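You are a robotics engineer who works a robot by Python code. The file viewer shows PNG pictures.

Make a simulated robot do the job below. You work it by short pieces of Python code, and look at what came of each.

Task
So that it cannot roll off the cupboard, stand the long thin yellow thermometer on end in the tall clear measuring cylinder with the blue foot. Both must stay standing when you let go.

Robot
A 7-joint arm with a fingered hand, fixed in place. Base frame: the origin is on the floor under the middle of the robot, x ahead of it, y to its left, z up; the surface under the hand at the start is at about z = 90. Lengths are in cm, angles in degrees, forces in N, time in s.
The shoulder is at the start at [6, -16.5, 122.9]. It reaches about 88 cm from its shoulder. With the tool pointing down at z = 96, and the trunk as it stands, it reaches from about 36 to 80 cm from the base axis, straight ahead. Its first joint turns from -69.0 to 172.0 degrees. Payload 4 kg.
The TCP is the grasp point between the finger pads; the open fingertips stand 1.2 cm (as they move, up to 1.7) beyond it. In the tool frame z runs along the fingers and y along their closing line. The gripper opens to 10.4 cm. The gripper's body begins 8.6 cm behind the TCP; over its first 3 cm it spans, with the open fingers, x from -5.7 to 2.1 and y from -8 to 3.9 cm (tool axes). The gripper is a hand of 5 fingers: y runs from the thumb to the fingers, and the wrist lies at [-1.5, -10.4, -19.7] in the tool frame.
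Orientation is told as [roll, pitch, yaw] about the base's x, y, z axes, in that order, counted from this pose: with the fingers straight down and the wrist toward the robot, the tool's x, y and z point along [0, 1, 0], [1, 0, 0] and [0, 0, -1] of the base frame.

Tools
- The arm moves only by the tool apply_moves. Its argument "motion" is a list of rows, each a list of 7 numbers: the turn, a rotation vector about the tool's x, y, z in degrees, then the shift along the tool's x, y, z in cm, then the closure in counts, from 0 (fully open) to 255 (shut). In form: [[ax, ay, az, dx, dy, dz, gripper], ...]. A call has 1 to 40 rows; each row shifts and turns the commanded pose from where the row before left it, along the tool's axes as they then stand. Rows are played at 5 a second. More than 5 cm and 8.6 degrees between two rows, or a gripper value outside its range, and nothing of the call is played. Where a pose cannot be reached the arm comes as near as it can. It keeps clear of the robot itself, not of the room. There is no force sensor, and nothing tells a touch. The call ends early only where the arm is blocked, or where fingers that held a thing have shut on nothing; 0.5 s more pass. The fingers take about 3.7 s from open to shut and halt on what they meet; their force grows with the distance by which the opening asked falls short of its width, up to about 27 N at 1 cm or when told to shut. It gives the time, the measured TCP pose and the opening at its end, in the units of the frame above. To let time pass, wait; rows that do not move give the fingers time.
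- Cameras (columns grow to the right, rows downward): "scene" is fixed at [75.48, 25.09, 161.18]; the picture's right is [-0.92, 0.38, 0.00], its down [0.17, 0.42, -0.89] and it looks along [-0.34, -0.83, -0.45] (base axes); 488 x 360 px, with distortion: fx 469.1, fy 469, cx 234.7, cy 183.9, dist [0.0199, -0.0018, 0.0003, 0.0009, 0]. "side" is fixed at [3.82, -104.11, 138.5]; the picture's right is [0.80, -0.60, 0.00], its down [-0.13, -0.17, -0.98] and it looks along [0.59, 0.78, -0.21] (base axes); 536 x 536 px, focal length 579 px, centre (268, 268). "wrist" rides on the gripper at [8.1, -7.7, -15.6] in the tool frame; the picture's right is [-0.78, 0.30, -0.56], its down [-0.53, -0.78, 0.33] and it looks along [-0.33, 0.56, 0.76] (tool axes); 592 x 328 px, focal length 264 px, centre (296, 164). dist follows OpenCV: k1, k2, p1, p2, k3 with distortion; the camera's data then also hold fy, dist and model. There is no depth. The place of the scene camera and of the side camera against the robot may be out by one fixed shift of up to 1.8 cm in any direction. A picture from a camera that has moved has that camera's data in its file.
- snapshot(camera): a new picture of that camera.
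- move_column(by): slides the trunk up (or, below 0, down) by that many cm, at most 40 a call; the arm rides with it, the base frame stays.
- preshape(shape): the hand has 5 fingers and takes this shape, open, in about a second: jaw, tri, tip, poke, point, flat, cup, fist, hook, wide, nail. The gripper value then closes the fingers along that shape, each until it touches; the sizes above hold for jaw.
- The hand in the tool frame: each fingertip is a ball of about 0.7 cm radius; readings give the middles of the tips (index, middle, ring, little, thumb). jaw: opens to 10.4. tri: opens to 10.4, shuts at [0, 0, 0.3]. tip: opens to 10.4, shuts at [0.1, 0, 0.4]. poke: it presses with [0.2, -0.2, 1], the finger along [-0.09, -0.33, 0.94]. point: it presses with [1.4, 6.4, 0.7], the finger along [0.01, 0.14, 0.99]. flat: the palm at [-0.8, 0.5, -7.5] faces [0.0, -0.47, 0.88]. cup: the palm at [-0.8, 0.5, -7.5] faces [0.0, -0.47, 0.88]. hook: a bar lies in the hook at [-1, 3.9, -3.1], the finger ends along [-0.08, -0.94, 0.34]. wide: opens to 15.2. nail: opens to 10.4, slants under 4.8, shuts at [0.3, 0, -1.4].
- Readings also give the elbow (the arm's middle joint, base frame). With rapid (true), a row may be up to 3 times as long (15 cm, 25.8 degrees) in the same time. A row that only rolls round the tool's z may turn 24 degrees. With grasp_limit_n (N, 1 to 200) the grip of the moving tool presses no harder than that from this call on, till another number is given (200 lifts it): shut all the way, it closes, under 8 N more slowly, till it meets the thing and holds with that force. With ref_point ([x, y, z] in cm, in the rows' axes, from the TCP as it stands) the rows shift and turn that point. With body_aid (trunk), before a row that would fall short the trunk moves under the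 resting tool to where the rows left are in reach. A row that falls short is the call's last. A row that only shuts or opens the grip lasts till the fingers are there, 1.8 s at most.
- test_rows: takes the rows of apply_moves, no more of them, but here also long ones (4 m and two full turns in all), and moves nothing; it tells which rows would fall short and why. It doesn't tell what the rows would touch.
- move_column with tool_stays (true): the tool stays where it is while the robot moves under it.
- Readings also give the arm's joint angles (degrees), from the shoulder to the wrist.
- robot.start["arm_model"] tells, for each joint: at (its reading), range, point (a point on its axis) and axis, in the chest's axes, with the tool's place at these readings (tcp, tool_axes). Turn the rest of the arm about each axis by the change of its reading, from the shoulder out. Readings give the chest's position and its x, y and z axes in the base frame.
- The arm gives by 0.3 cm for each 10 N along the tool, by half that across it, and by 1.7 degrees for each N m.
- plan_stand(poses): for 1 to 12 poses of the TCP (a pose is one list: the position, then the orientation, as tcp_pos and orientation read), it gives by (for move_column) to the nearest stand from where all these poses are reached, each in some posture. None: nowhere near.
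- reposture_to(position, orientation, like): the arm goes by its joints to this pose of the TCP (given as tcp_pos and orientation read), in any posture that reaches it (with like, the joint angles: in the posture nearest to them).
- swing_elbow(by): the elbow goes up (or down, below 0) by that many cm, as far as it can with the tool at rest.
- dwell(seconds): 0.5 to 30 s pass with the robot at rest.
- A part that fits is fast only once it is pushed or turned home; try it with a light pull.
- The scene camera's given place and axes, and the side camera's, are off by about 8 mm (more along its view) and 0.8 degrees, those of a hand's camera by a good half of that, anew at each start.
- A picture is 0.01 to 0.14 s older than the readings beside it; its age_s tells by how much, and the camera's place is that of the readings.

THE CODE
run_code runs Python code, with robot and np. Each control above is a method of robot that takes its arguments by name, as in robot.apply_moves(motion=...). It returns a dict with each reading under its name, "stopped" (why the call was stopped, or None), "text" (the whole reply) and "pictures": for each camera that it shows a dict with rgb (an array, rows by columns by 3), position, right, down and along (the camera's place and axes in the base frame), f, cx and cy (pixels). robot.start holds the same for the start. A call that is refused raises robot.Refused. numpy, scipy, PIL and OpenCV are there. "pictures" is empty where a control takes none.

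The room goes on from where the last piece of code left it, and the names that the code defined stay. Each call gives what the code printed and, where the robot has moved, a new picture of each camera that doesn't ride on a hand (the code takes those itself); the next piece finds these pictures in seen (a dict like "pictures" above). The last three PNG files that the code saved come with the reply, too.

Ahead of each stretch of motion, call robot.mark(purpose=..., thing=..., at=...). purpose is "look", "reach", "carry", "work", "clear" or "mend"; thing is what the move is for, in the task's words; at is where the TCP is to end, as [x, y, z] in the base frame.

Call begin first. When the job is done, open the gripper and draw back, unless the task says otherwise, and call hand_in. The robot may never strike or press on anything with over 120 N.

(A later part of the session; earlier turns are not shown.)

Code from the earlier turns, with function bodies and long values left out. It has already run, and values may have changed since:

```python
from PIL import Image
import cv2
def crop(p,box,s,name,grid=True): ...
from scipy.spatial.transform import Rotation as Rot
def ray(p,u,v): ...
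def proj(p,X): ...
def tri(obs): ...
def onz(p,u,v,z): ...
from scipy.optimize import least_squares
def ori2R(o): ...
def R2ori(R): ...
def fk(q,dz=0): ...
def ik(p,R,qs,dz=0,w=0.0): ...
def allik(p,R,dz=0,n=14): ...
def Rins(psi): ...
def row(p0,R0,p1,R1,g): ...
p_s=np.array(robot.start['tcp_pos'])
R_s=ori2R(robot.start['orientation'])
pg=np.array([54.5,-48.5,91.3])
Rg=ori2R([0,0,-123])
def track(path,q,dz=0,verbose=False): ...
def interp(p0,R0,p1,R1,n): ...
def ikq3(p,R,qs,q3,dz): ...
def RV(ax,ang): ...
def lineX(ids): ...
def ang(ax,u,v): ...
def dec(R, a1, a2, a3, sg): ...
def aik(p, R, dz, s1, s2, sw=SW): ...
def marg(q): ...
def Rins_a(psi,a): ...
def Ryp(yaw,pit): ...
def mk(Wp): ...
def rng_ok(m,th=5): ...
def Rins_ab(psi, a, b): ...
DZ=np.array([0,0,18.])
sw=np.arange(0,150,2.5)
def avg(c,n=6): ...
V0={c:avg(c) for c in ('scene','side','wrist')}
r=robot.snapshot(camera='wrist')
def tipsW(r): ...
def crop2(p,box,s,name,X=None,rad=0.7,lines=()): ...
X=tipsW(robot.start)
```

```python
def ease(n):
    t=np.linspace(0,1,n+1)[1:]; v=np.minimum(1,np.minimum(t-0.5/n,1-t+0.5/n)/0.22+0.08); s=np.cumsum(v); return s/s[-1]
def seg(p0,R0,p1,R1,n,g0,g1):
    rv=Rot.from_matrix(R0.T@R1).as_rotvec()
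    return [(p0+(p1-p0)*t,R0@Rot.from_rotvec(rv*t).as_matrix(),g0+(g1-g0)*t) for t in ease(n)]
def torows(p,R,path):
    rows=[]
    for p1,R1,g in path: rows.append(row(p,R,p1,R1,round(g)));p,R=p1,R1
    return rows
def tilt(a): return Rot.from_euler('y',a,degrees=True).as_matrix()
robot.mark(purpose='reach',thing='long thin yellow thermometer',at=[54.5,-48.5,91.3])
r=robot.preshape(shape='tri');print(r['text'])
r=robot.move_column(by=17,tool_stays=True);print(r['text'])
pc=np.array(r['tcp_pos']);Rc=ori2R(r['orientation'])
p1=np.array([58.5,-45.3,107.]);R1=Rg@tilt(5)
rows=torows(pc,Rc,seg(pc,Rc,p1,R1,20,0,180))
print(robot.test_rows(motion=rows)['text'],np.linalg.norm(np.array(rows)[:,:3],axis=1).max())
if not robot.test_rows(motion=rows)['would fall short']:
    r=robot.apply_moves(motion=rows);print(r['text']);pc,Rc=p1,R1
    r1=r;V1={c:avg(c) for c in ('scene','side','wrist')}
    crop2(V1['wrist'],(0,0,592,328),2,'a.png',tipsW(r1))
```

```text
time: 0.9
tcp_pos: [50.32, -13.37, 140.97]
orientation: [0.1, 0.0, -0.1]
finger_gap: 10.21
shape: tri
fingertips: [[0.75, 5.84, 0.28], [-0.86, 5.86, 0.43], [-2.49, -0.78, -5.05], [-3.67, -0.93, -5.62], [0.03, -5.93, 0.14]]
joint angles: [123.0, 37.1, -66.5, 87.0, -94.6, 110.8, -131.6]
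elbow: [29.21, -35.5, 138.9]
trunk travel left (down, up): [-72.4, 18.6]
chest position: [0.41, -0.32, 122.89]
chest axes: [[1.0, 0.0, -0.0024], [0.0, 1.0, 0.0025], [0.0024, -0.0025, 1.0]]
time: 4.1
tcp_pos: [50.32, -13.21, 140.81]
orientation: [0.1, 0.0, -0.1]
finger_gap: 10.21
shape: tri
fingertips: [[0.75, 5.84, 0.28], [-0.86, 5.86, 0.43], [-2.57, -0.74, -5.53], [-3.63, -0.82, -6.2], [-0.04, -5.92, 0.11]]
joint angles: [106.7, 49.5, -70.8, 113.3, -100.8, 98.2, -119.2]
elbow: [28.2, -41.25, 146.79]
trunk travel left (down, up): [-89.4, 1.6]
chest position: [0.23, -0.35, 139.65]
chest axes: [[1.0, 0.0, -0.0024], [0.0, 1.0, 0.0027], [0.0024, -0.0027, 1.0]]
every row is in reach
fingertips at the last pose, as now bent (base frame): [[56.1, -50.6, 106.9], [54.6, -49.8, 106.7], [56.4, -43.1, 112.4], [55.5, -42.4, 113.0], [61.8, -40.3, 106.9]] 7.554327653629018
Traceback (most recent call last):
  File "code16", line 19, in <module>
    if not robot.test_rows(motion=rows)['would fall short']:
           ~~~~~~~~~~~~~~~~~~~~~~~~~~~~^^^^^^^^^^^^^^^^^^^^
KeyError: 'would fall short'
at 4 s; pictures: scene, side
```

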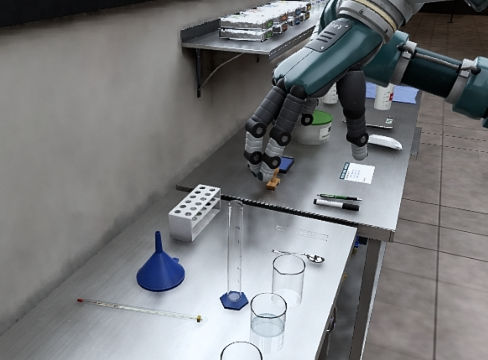

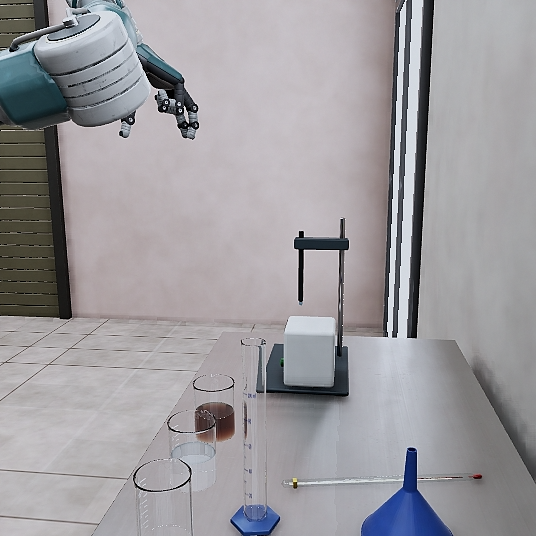

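```python
r0=r;V0b={c:avg(c) for c in ('scene','side','wrist')}
r=robot.apply_moves(motion=rows);print(r['text']);pc,Rc=p1,R1
r1=r;V1={c:avg(c) for c in ('scene','side','wrist')}
crop2(V1['wrist'],(0,0,592,328),2,'a.png',tipsW(r1))
crop2(V0b['side'],(115,85,215,150),10,'b.png',tipsW(r0))
```

```text
time: 9.2
tcp_pos: [58.41, -45.31, 107.16]
orientation: [5.2, 0.0, -122.9]
finger_gap: 3.19
shape: tri
fingertips: [[0.83, 2.2, 0.45], [-0.91, 2.2, 0.42], [-2.57, -0.74, -5.53], [-3.63, -0.82, -6.2], [-0.07, -2.34, 0.34]]
joint angles: [74.5, 46.3, -85.6, 59.8, -124.7, 102.9, -42.1]
elbow: [30.15, -39.74, 133.34]
joints allow a turn about the tool's z of: [40.0, -120.0]
trunk travel left (down, up): [-89.4, 1.6]
chest position: [0.56, -0.49, 139.9]
chest axes: [[1.0, 0.0, -0.003], [0.0, 1.0, 0.0035], [0.003, -0.0035, 1.0]]
at 9 s; pictures: scene, side, a.png, b.png
```

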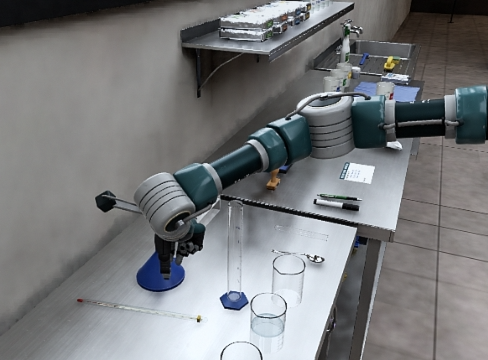

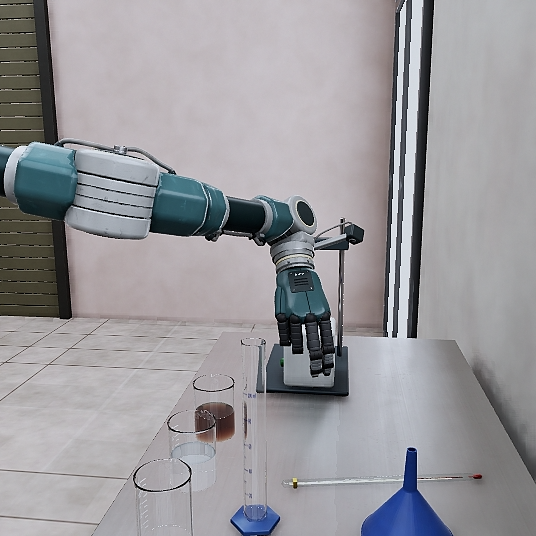

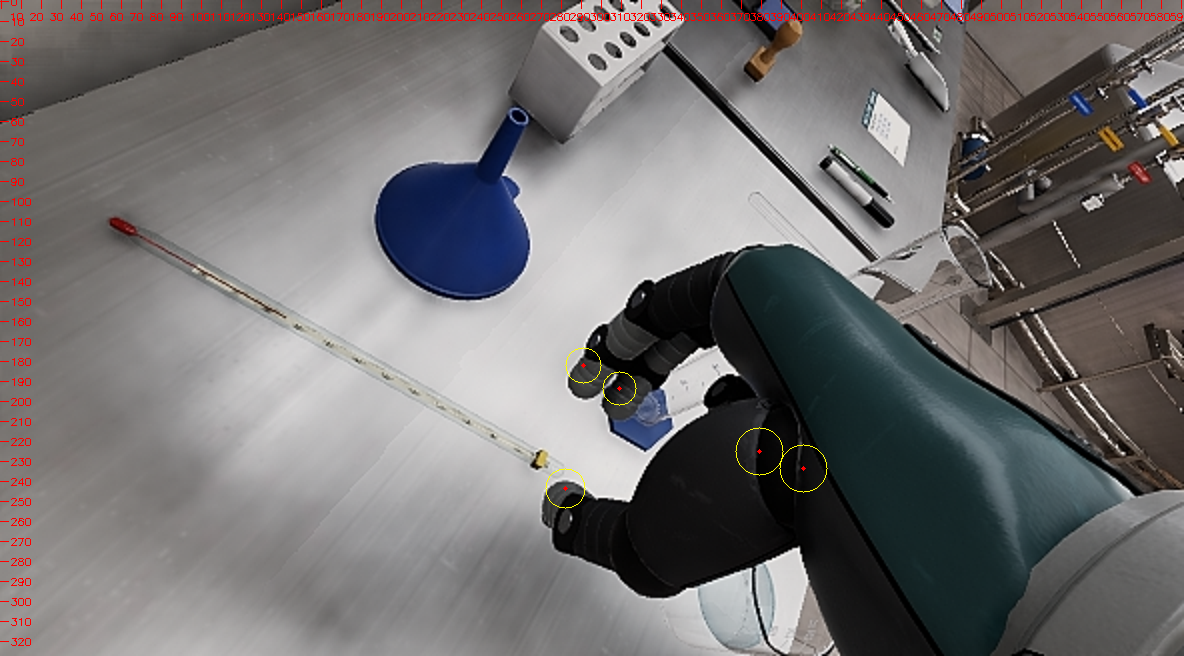

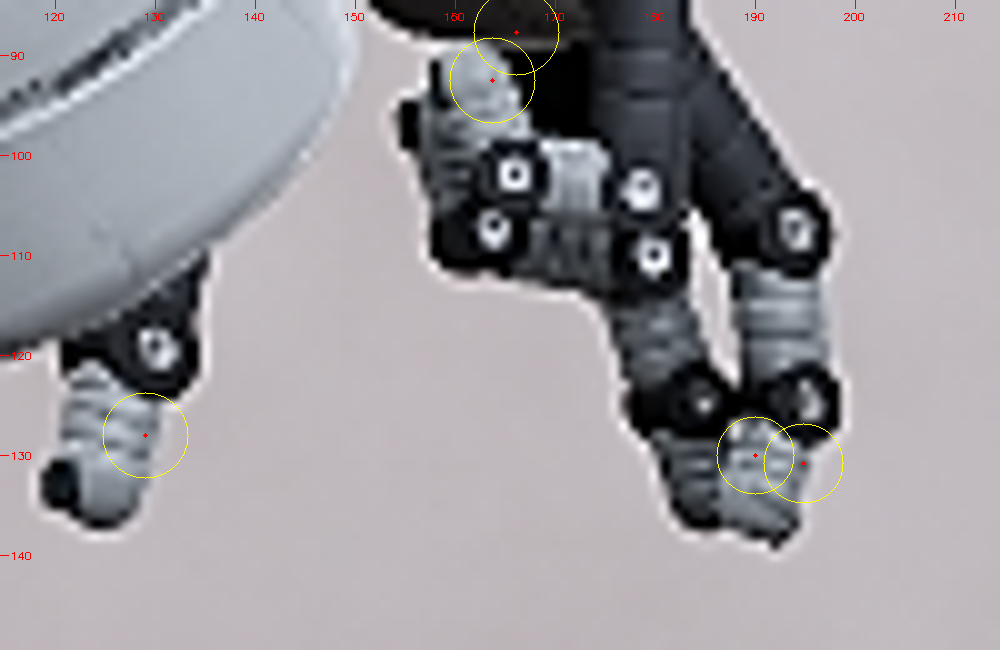

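```python
X=tipsW(r1)
crop2(V1['wrist'],(250,150,350,285),8,'a.png',X[[0,1,4]])
crop2(V1['side'],(285,330,350,390),14,'b.png',X[[0,1,4]])
crop2(V1['scene'],(135,225,205,295),13,'c.png',X[[0,1,4]])
```

```text
at 9 s; pictures: a.png, b.png, c.png
```

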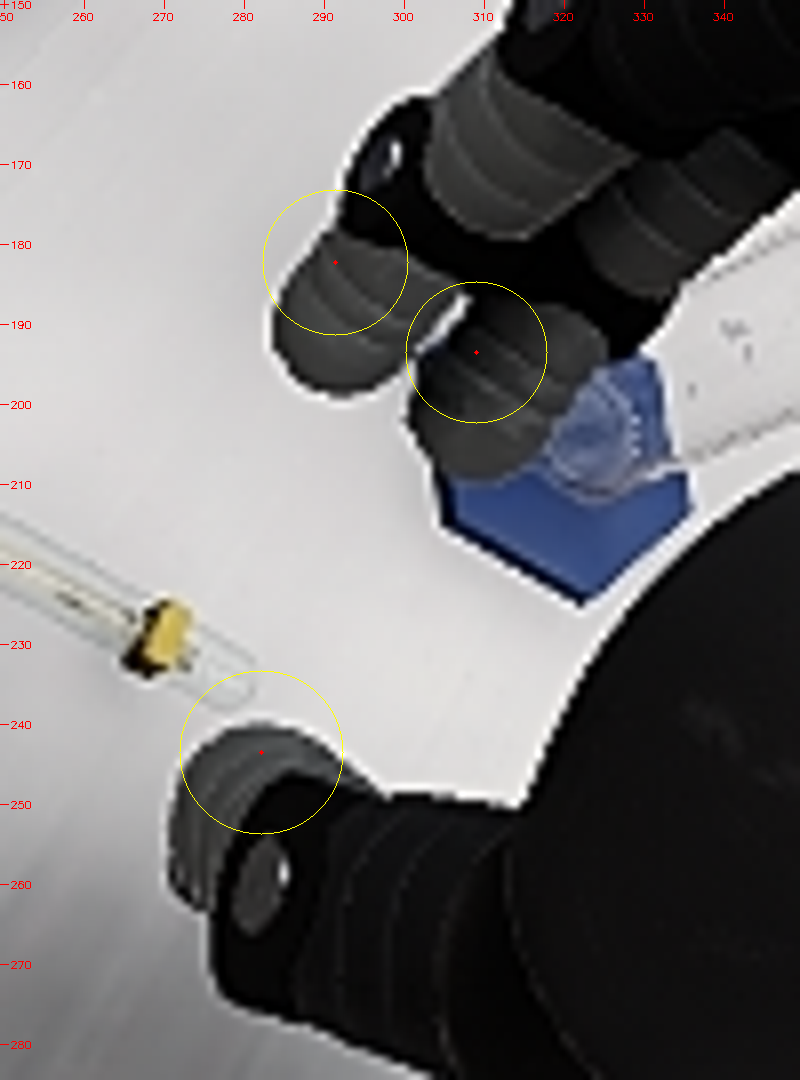

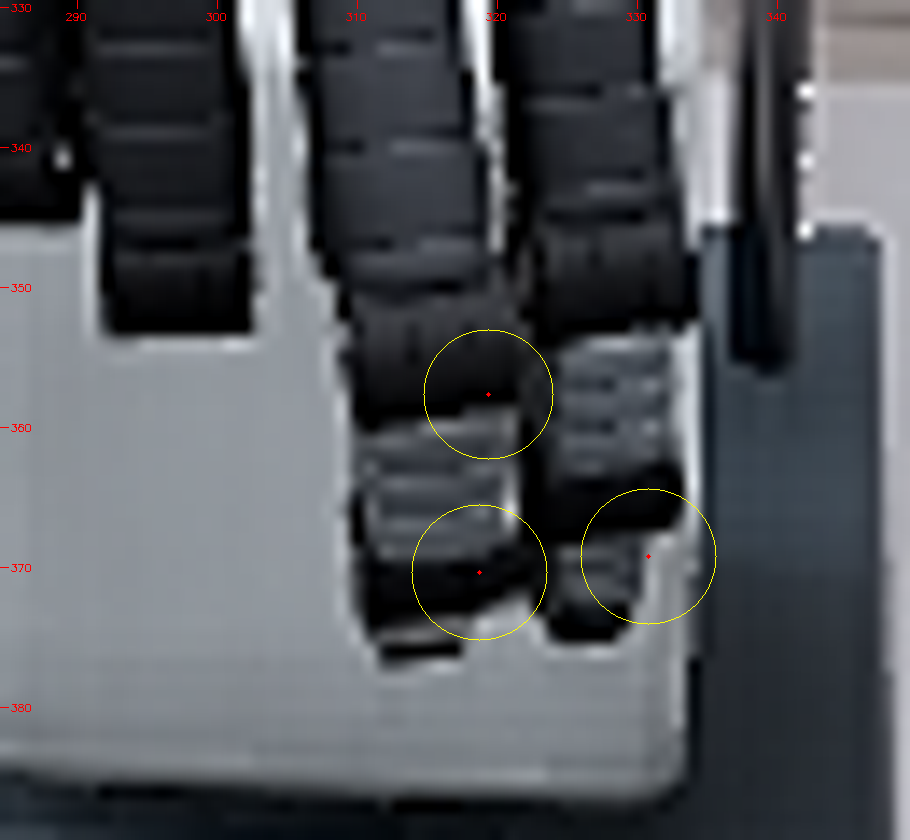

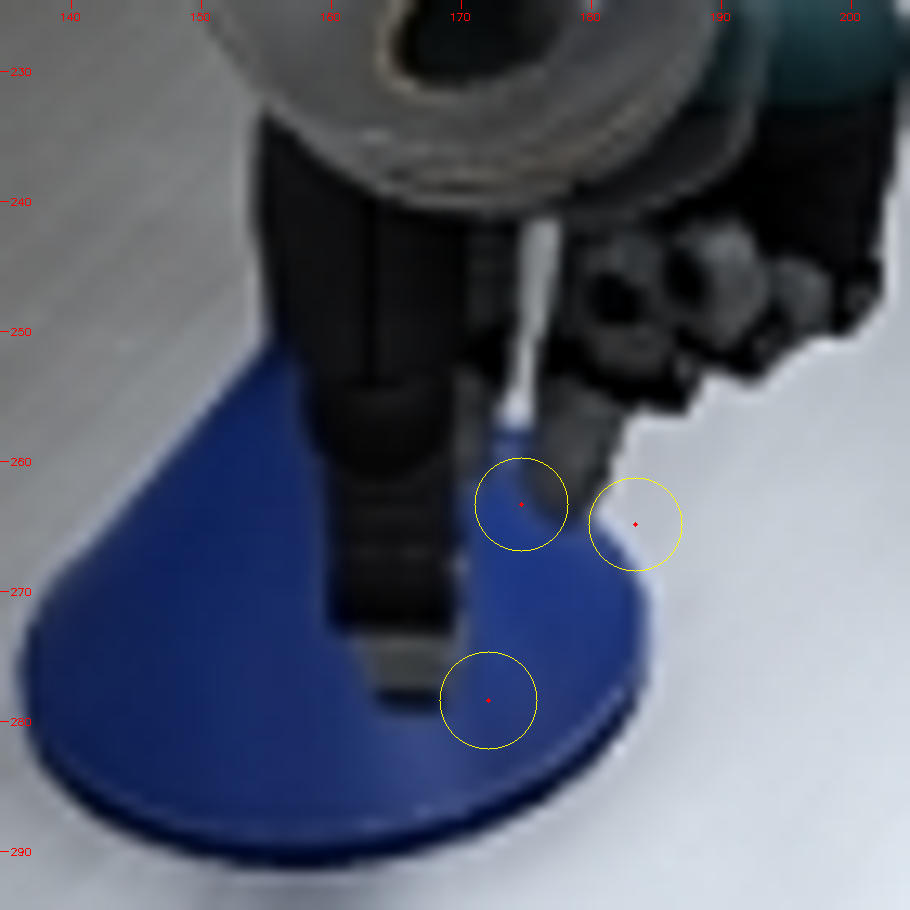

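```python
crop2(V1['wrist'],(45,95,165,175),9,'a2.png')
crop2(V1['wrist'],(230,0,350,95),9,'b2.png')
crop2(V1['wrist'],(395,35,510,170),8,'c2.png')
```

```text
at 9 s; pictures: a2.png, b2.png, c2.png
```

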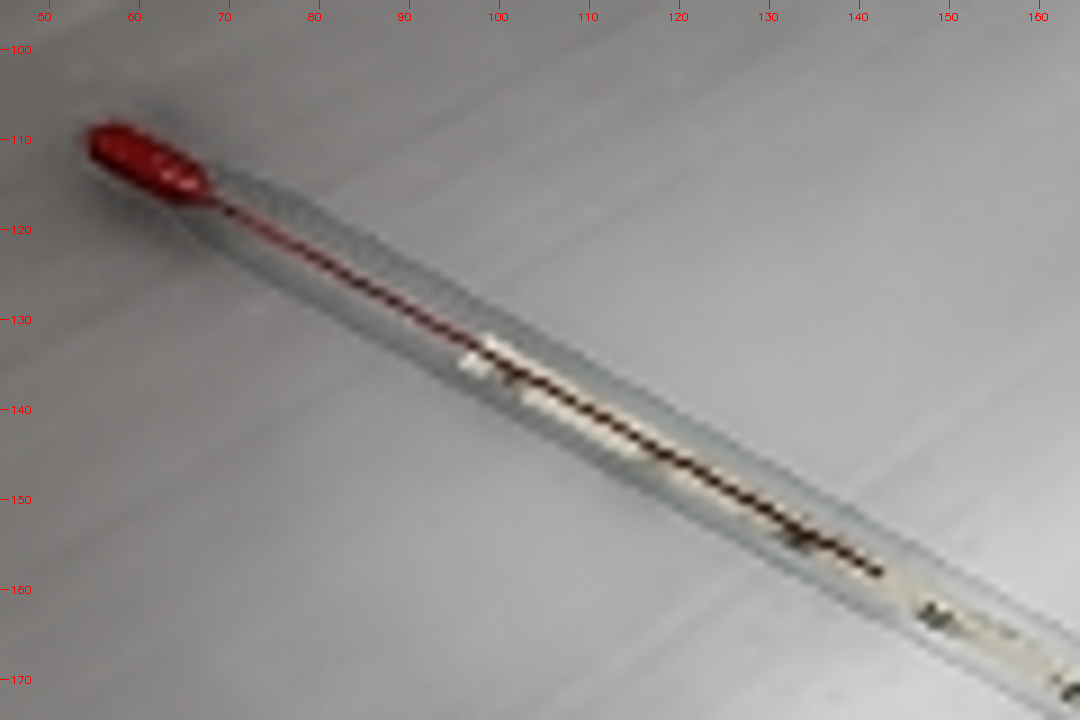

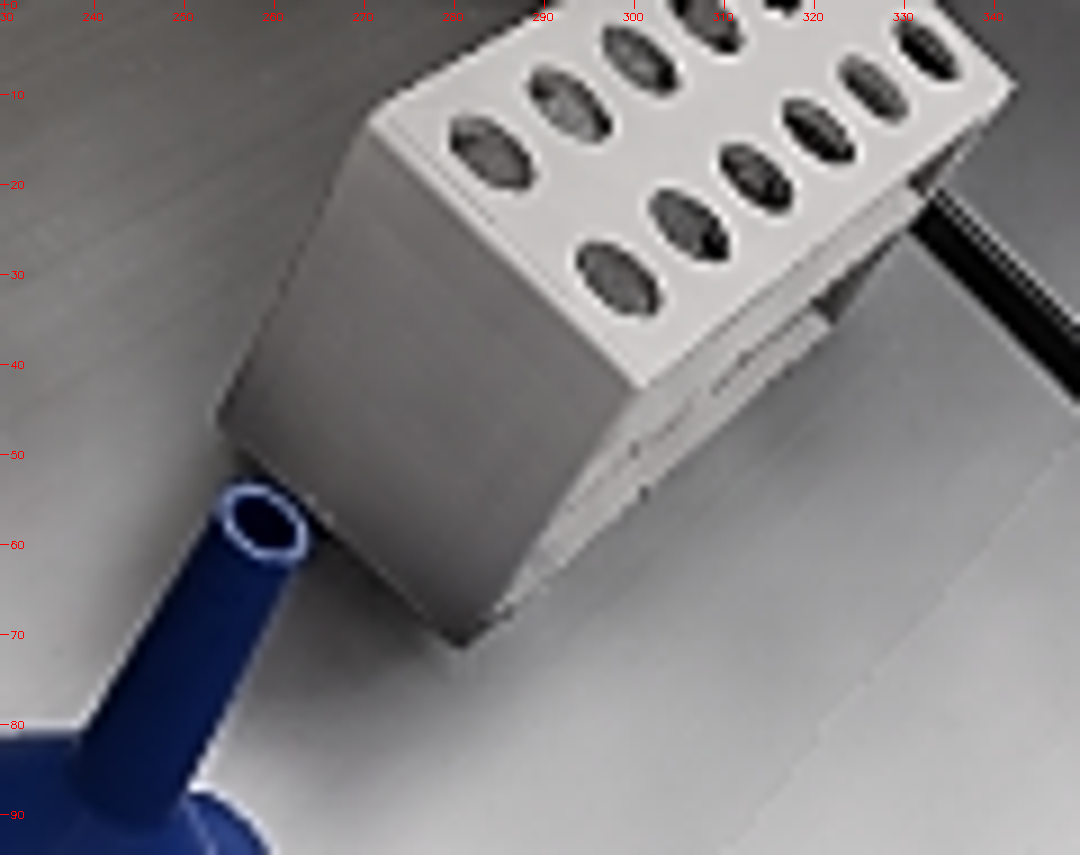

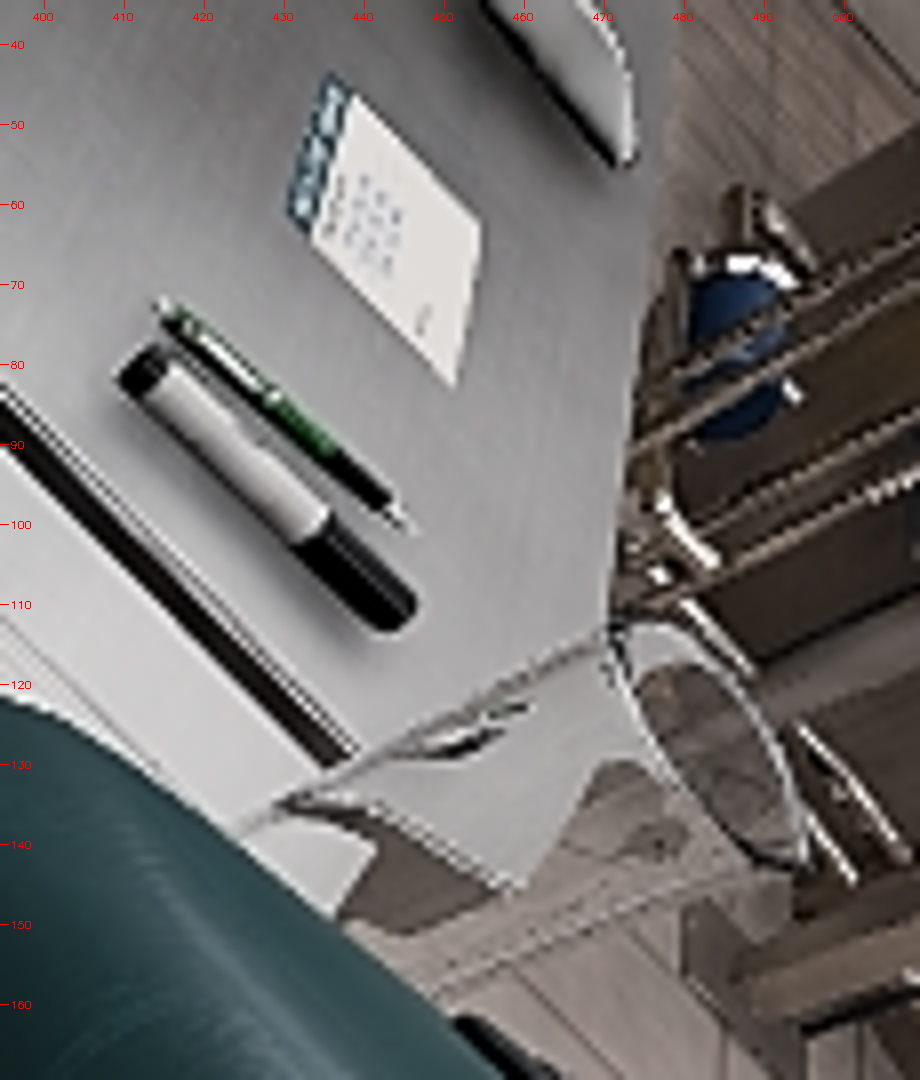

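```python
crop2(V0b['scene'],(145,178,250,248),11,'a3.png')
crop2(V0b['scene'],(305,155,385,220),12,'b3.png')
crop2(V0b['side'],(275,210,360,400),5,'c3.png')
```

```text
at 9 s; pictures: a3.png, b3.png, c3.png
```

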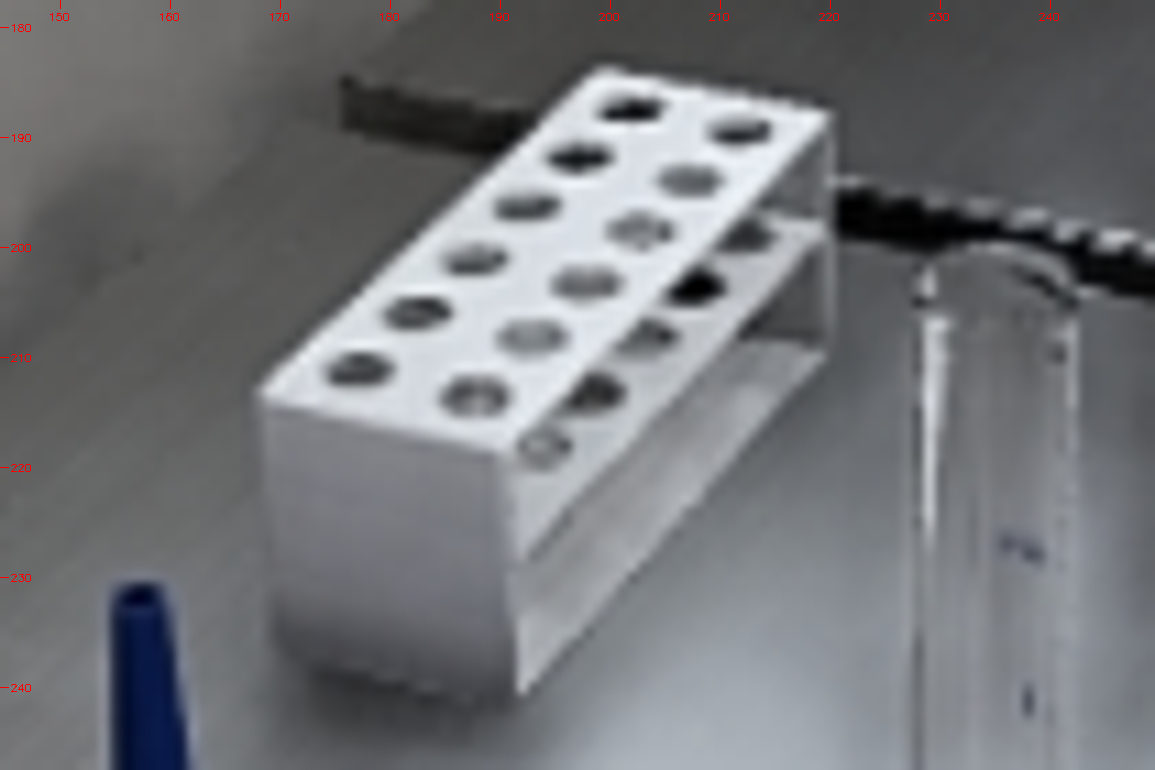

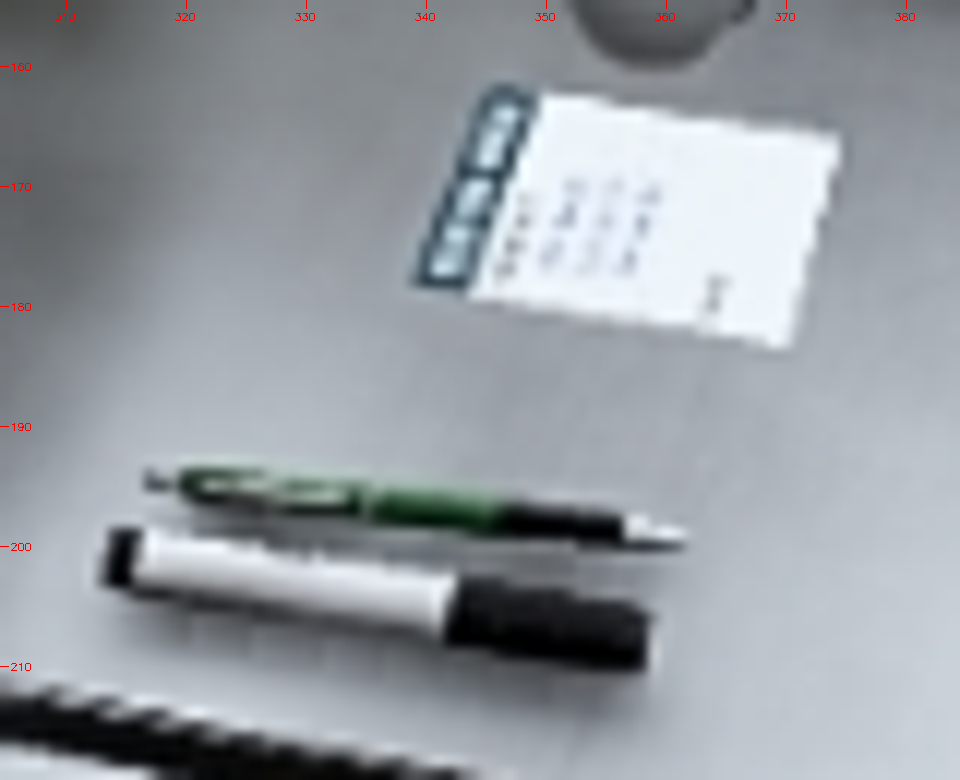

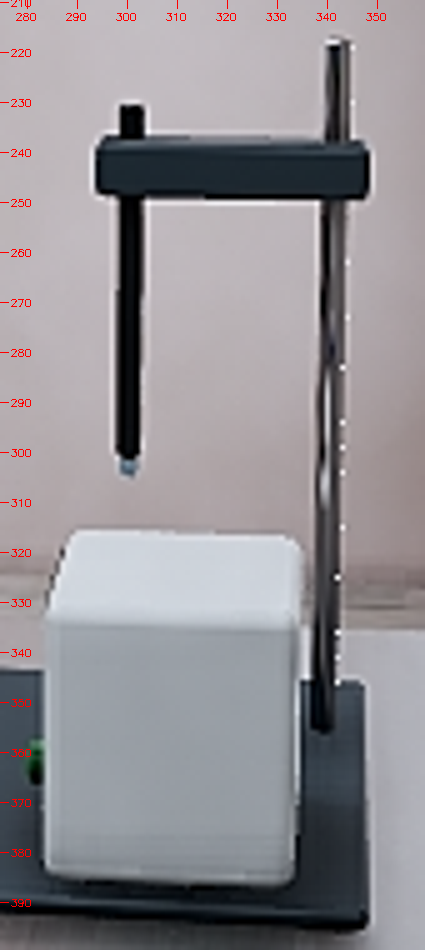

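```python
VIEWS={'sc':('scene',V0['scene']),'si':('side',V0['side']),'w0':('wrist',V0['wrist']),'w1':('wrist',V1['wrist'])}
OBS={'bulb':{'sc':(79.5,300),'si':(477.2,476),'w1':(61,112.7)},
'collar':{'sc':(198.4,318.2),'si':(294.5,482.7),'w1':(269.3,229.3)},
'end':{'sc':(207.3,319.5),'si':(281,483),'w1':(280.6,236.3)},
'cyltop':{'sc':(235,203.8),'si':(253,341.5),'w1':(483.3,127.3)},
'foot':{'sc':(233.6,299.3),'si':(254.6,517.7),'w1':(319.3,204.5)},
'ftip':{'sc':(157.2,231.9),'si':(411,449.3),'w0':(373,319.5),'w1':(258.8,57.6)},
'b1':{'sc':(288.7,264),'si':(162,474.5)},'b2':{'sc':(268.2,304.6),'si':(191,421.5)},
'b3':{'si':(213.5,383),'w0':(235.5,278.3)},
'rod':{'si':(342.2,217.7),'w0':(315,63.5)},'probe':{'si':(301,230.7),'w0':(273,69)},
'h1':{'sc':(177.2,211.1),'w1':(284.2,16.6)},'h2':{'sc':(187.8,213.5),'w1':(298.2,30.5)},'h3':{'sc':(211.8,189.4),'w1':(332.5,5.3)},
'r1':{'sc':(191.8,240.9),'w1':(280.8,71.8)},
'c1':{'sc':(374.7,165.6),'w1':(454.8,62.6)},'c2':{'sc':(370.4,183.5),'w1':(451.2,83)},'c3':{'sc':(345,161.3),'w1':(435.7,43.3)}}
Xs=tipsW(robot.start);X0=tipsW(r0);X1=tipsW(r1)
KN=[('sc',Xs[0],(265.8,174.8),1.2),('sc',Xs[4],(358,153.3),1),('si',X0[0],(185.5,133.5),1),('si',X0[1],(190.3,134.3),1),('si',X0[4],(124.6,133),.7),
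('w0',Xs[0],(307.8,155.5),1),('w0',Xs[1],(322.5,166.3),1),('w0',Xs[2],(340,174.5),1),
('w1',X1[0],(292.3,190.2),.6),('w1',X1[1],(309.3,201),.6),('w1',X1[4],(281,252),1.5),
('si',X1[0],(326.4,370.3),1),('si',X1[1],(314.6,371.8),1),('sc',X1[1],(177.8,261.5),1),('sc',X1[4],(166,275),1)]
CI={'scene':0,'side':1,'wrist':2}
def corr(p,c):
    M=np.stack([p['right'],p['down'],p['along']],1);M2=M@Rot.from_rotvec(np.radians(c[3:])).as_matrix()
    q=dict(p);q['position']=p['position']+M@c[:3];q['right'],q['down'],q['along']=M2.T;return q
def bundle(extra=None):
    names=list(OBS);x0=np.r_[np.zeros(18),np.concatenate([tri([(VIEWS[v][1],*uv) for v,uv in OBS[n].items()])[0] for n in names])]
    def f(x,show=False):
        C=x[:18].reshape(3,6);Xp=dict(zip(names,x[18:].reshape(-1,3)))
        cam={v:corr(p,C[CI[c]]) for v,(c,p) in VIEWS.items()};res=[]
        for n in names:
            for v,uv in OBS[n].items():
                e=proj(cam[v],Xp[n])-uv;res+=list(e/0.5)
                if show and np.abs(e).max()>0.8:print(n,v,e)
        for v,X,uv,s in KN:
            e=proj(cam[v],X)-uv;res+=list(e/s)
            if show and np.abs(e).max()>0.8:print('tip',v,uv,e)
        res+=list(C[0]/[1.2,1.2,1.5,.6,.6,.6])+list(C[1]/[1.2,1.2,1.5,.6,.6,.6])+list(C[2]/[.35,.35,.5,.35,.35,.35])
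        res+=list((Xp['cyltop']-Xp['foot'])[:2]/0.05)
        return np.array(res)
    s=least_squares(f,x0,loss='soft_l1');f(s.x,True);cov=np.linalg.inv(s.jac.T@s.jac);sd=np.sqrt(np.diag(cov))
    C=s.x[:18].reshape(3,6);Xp=dict(zip(names,s.x[18:].reshape(-1,3)));print(C,s.cost)
    for i,n in enumerate(names):print(n,Xp[n],sd[18+3*i:21+3*i])
    return C,Xp
C,XP=bundle()
```

```text
r1 sc [-0.22  1.03]
tip sc (265.8, 174.8) [-1.33 -0.11]
tip w0 (307.8, 155.5) [-0.57  1.02]
tip w0 (322.5, 166.3) [-0.04  0.91]
tip w0 (340, 174.5) [-0.61  1.82]
tip w1 (281, 252) [ 1.57 -0.13]
[[-0.15  0.27 -0.01 -0.28  0.72 -0.39]
 [ 0.2  -0.23 -0.86  0.07  0.32  0.38]
 [-0.13 -0.43  0.08  0.32  0.28 -0.14]] 13.02184557580172
bulb [ 74.88 -62.39  90.55] [0.12 0.14 0.17]
collar [ 52.57 -47.03  90.53] [0.08 0.07 0.14]
end [ 51.01 -45.89  90.52] [0.09 0.07 0.15]
cyltop [ 43.36 -49.77 114.92] [0.1  0.07 0.09]
foot [ 43.35 -49.77  90.39] [0.1  0.07 0.13]
ftip [ 56.13 -64.59 102.46] [0.11 0.1  0.1 ]
b1 [ 31.98 -46.26  99.36] [0.13 0.14 0.12]
b2 [ 41.81 -36.41  99.33] [0.1  0.13 0.12]
b3 [ 51.87 -26.5   99.23] [0.1  0.11 0.13]
rod [ 92.67 -15.34 122.92] [0.24 0.18 0.17]
probe [ 86.45  -8.8  119.83] [0.24 0.17 0.18]
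h1 [ 46.97 -80.12  97.46] [0.37 0.71 0.48]
h2 [ 44.73 -77.93  97.43] [0.36 0.58 0.42]
h3 [ 34.01 -88.51  97.4 ] [0.5  0.74 0.43]
r1 [ 44.72 -75.47  89.98] [0.37 0.6  0.59]
c1 [-32.31 -97.58  89.98] [1.2  0.85 0.54]
c2 [-21.89 -86.39  89.93] [0.97 0.65 0.48]
c3 [ -23.98 -104.04   90.19] [1.17 0.96 0.56]
at 9 s; pictures: none, as the robot has not moved
```

```python
dvec=XP['bulb']-XP['collar'];dvec[2]=0;dvec/=np.linalg.norm(dvec);nvec=np.array([-dvec[1],dvec[0],0])
yawg=np.degrees(np.arctan2(dvec[1],dvec[0]))-90;print(yawg)
Rg5=ori2R([0,0,yawg])@tilt(5)
pg=XP['collar']+2.0*dvec-0.07*nvec;pg[2]=91.6
def bez(Pts,t):
    Pts=[np.array(p,float) for p in Pts]
    while len(Pts)>1: Pts=[a*(1-t)+b*t for a,b in zip(Pts,Pts[1:])]
    return Pts[0]
rv=Rot.from_matrix(Rc.T@Rg5).as_rotvec()
ts=[.04,.14,.28,.43,.58,.71,.82,.9,.96,1.0]
path=[(bez([pc,pg+[0,0,9],pg+[0,0,4],pg],t),Rc@Rot.from_rotvec(rv*t).as_matrix(),180+20*t) for t in ts]
rows=torows(pc,Rc,path)
t=robot.test_rows(motion=rows);print(t['text'])
assert 'would fall short' not in t
robot.mark(purpose='reach',thing='long thin yellow thermometer',at=[float(pg[0]),float(pg[1]),91.0])
r=robot.apply_moves(motion=rows);print(r['text']);pc,Rc=path[-1][:2]
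r2=r;V2={c:avg(c) for c in ('scene','side','wrist')}
cc=lambda V,c:corr(V[c],C[CI[c]])
X=tipsW(r2)[[0,1,4]];L=[[XP['end'],XP['bulb']]]
crop2(cc(V2,'wrist'),(215,155,365,275),8,'a.png',X,lines=L)
crop2(cc(V2,'side'),(270,445,345,500),14,'b.png',X,lines=L)
crop2(cc(V2,'scene'),(160,285,220,335),16,'c.png',X,lines=L)
```

```text
-124.54624512422423
every row is in reach
fingertips at the last pose, as now bent (base frame): [[53.7, -50.5, 91.4], [52.3, -49.6, 91.3], [52.2, -46.0, 97.0], [51.3, -45.2, 97.6], [55.5, -46.4, 91.5]]
time: 11.7
tcp_pos: [54.2, -48.15, 91.7]
orientation: [4.8, 0.1, -124.4]
finger_gap: 2.33
shape: tri
fingertips: [[0.85, 1.74, 0.39], [-0.83, 1.92, 0.33], [-2.47, -0.73, -5.65], [-3.71, -0.84, -6.14], [0.08, -1.99, 0.33]]
joint angles: [60.1, 42.3, -87.6, 46.7, -125.0, 85.2, -39.8]
elbow: [29.12, -37.77, 126.51]
joints allow a turn about the tool's z of: [20.0, -190.0]
trunk travel left (down, up): [-89.4, 1.6]
chest position: [0.54, -0.5, 139.9]
chest axes: [[1.0, 0.0, -0.0028], [0.0, 1.0, 0.0035], [0.0028, -0.0035, 1.0]]
at 12 s; pictures: scene, side, a.png, b.png, c.png
```

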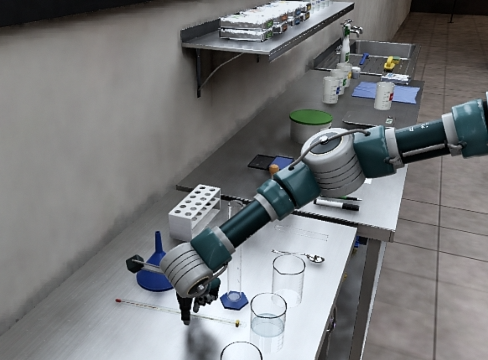

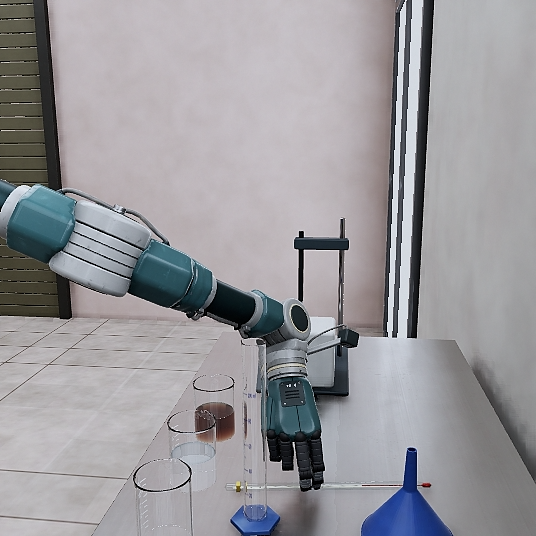

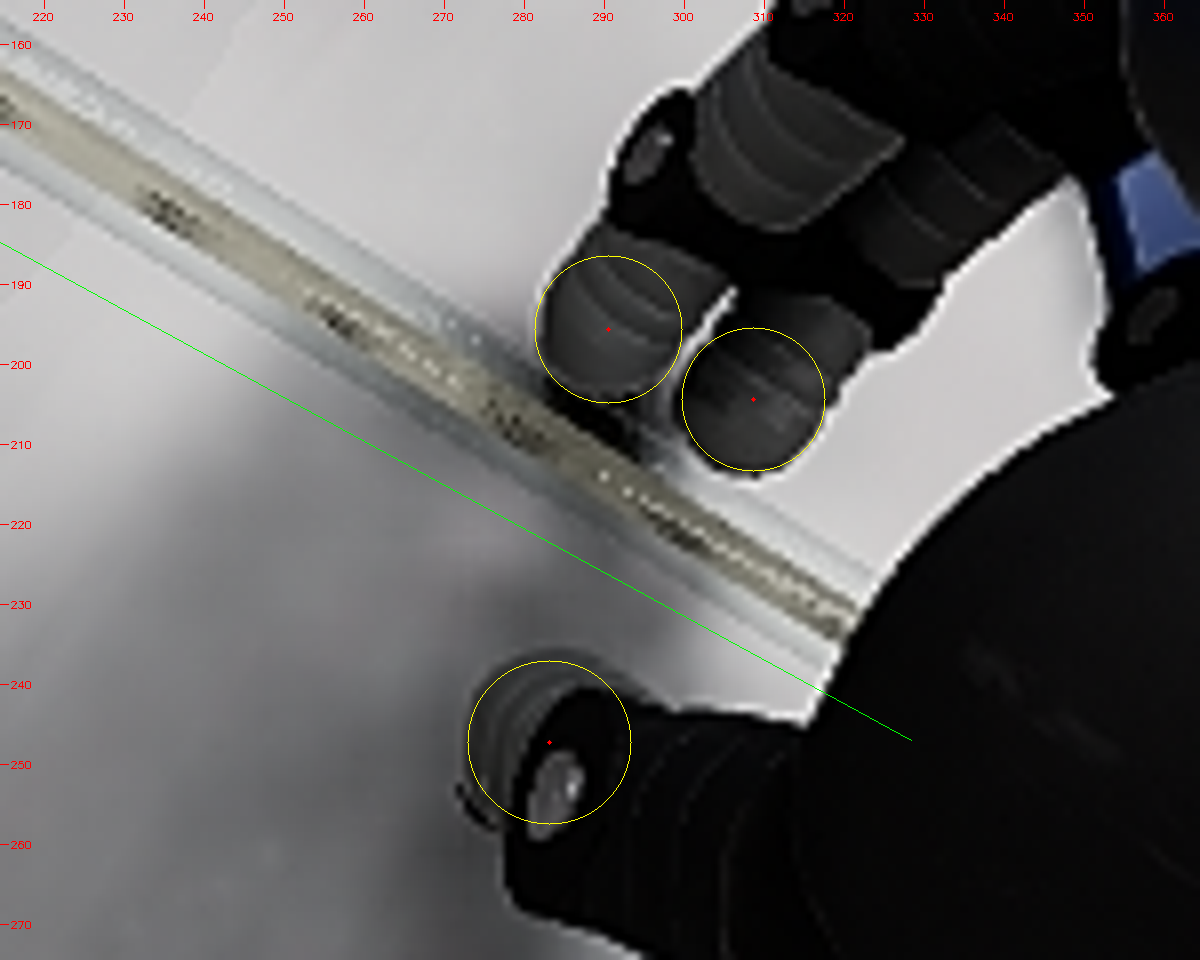

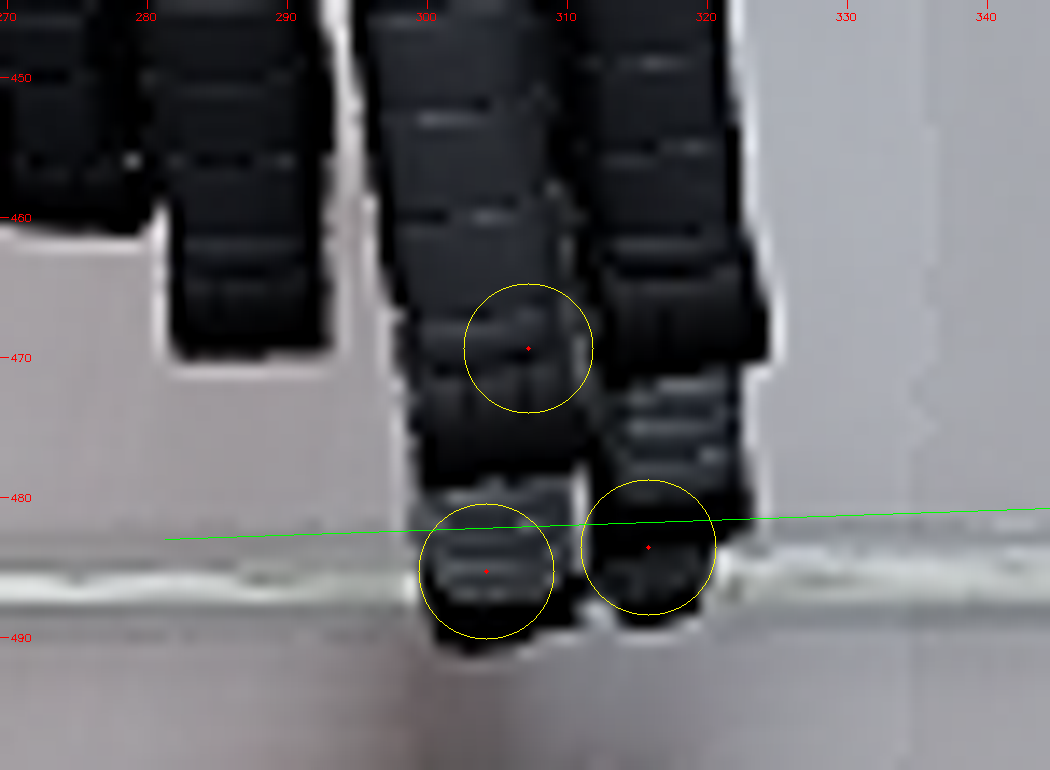

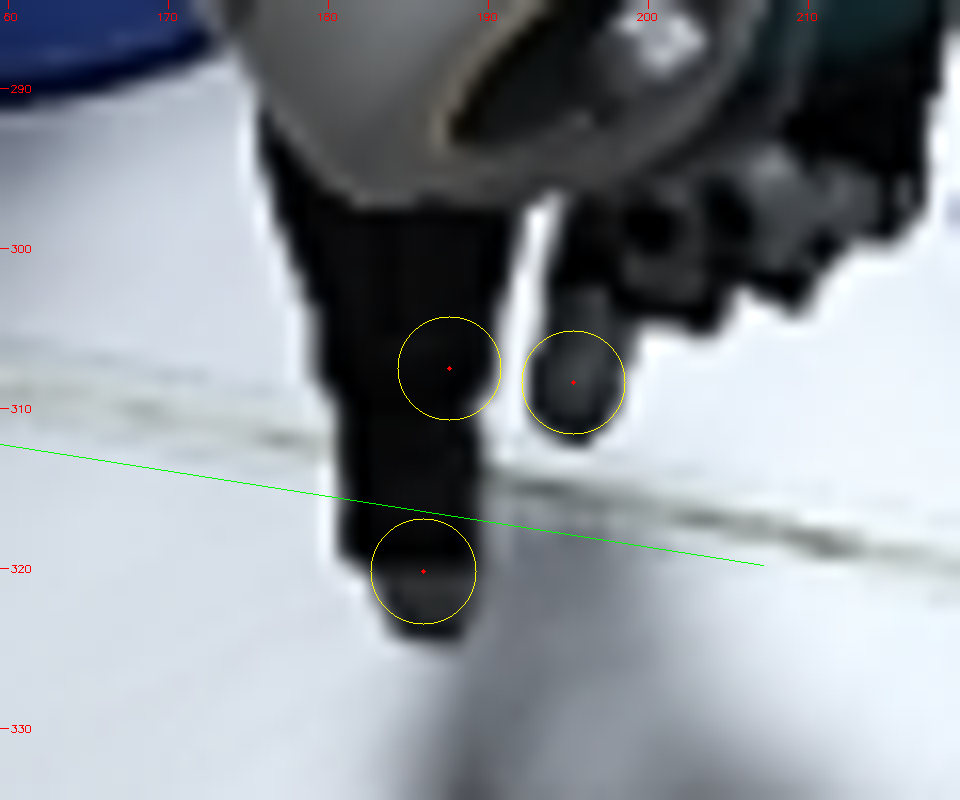

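```python
V2b={c:avg(c) for c in ('scene','side','wrist')}
print([np.abs(V2b[c]['rgb']-V2[c]['rgb']).max() for c in V2])
crop2(cc(V2b,'wrist'),(0,0,592,328),2,'a.png',X)
crop2(cc(V2b,'side'),(120,325,450,536),4,'b.png',X,lines=[[XP['foot'],XP['cyltop']]])
crop2(cc(V2b,'scene'),(100,190,320,360),6,'c.png',X,lines=[[XP['foot'],XP['cyltop']]])
```

```text
[np.float64(2.0), np.float64(2.1666666666666856), np.float64(7.333333333333343)]
at 12 s; pictures: a.png, b.png, c.png
```

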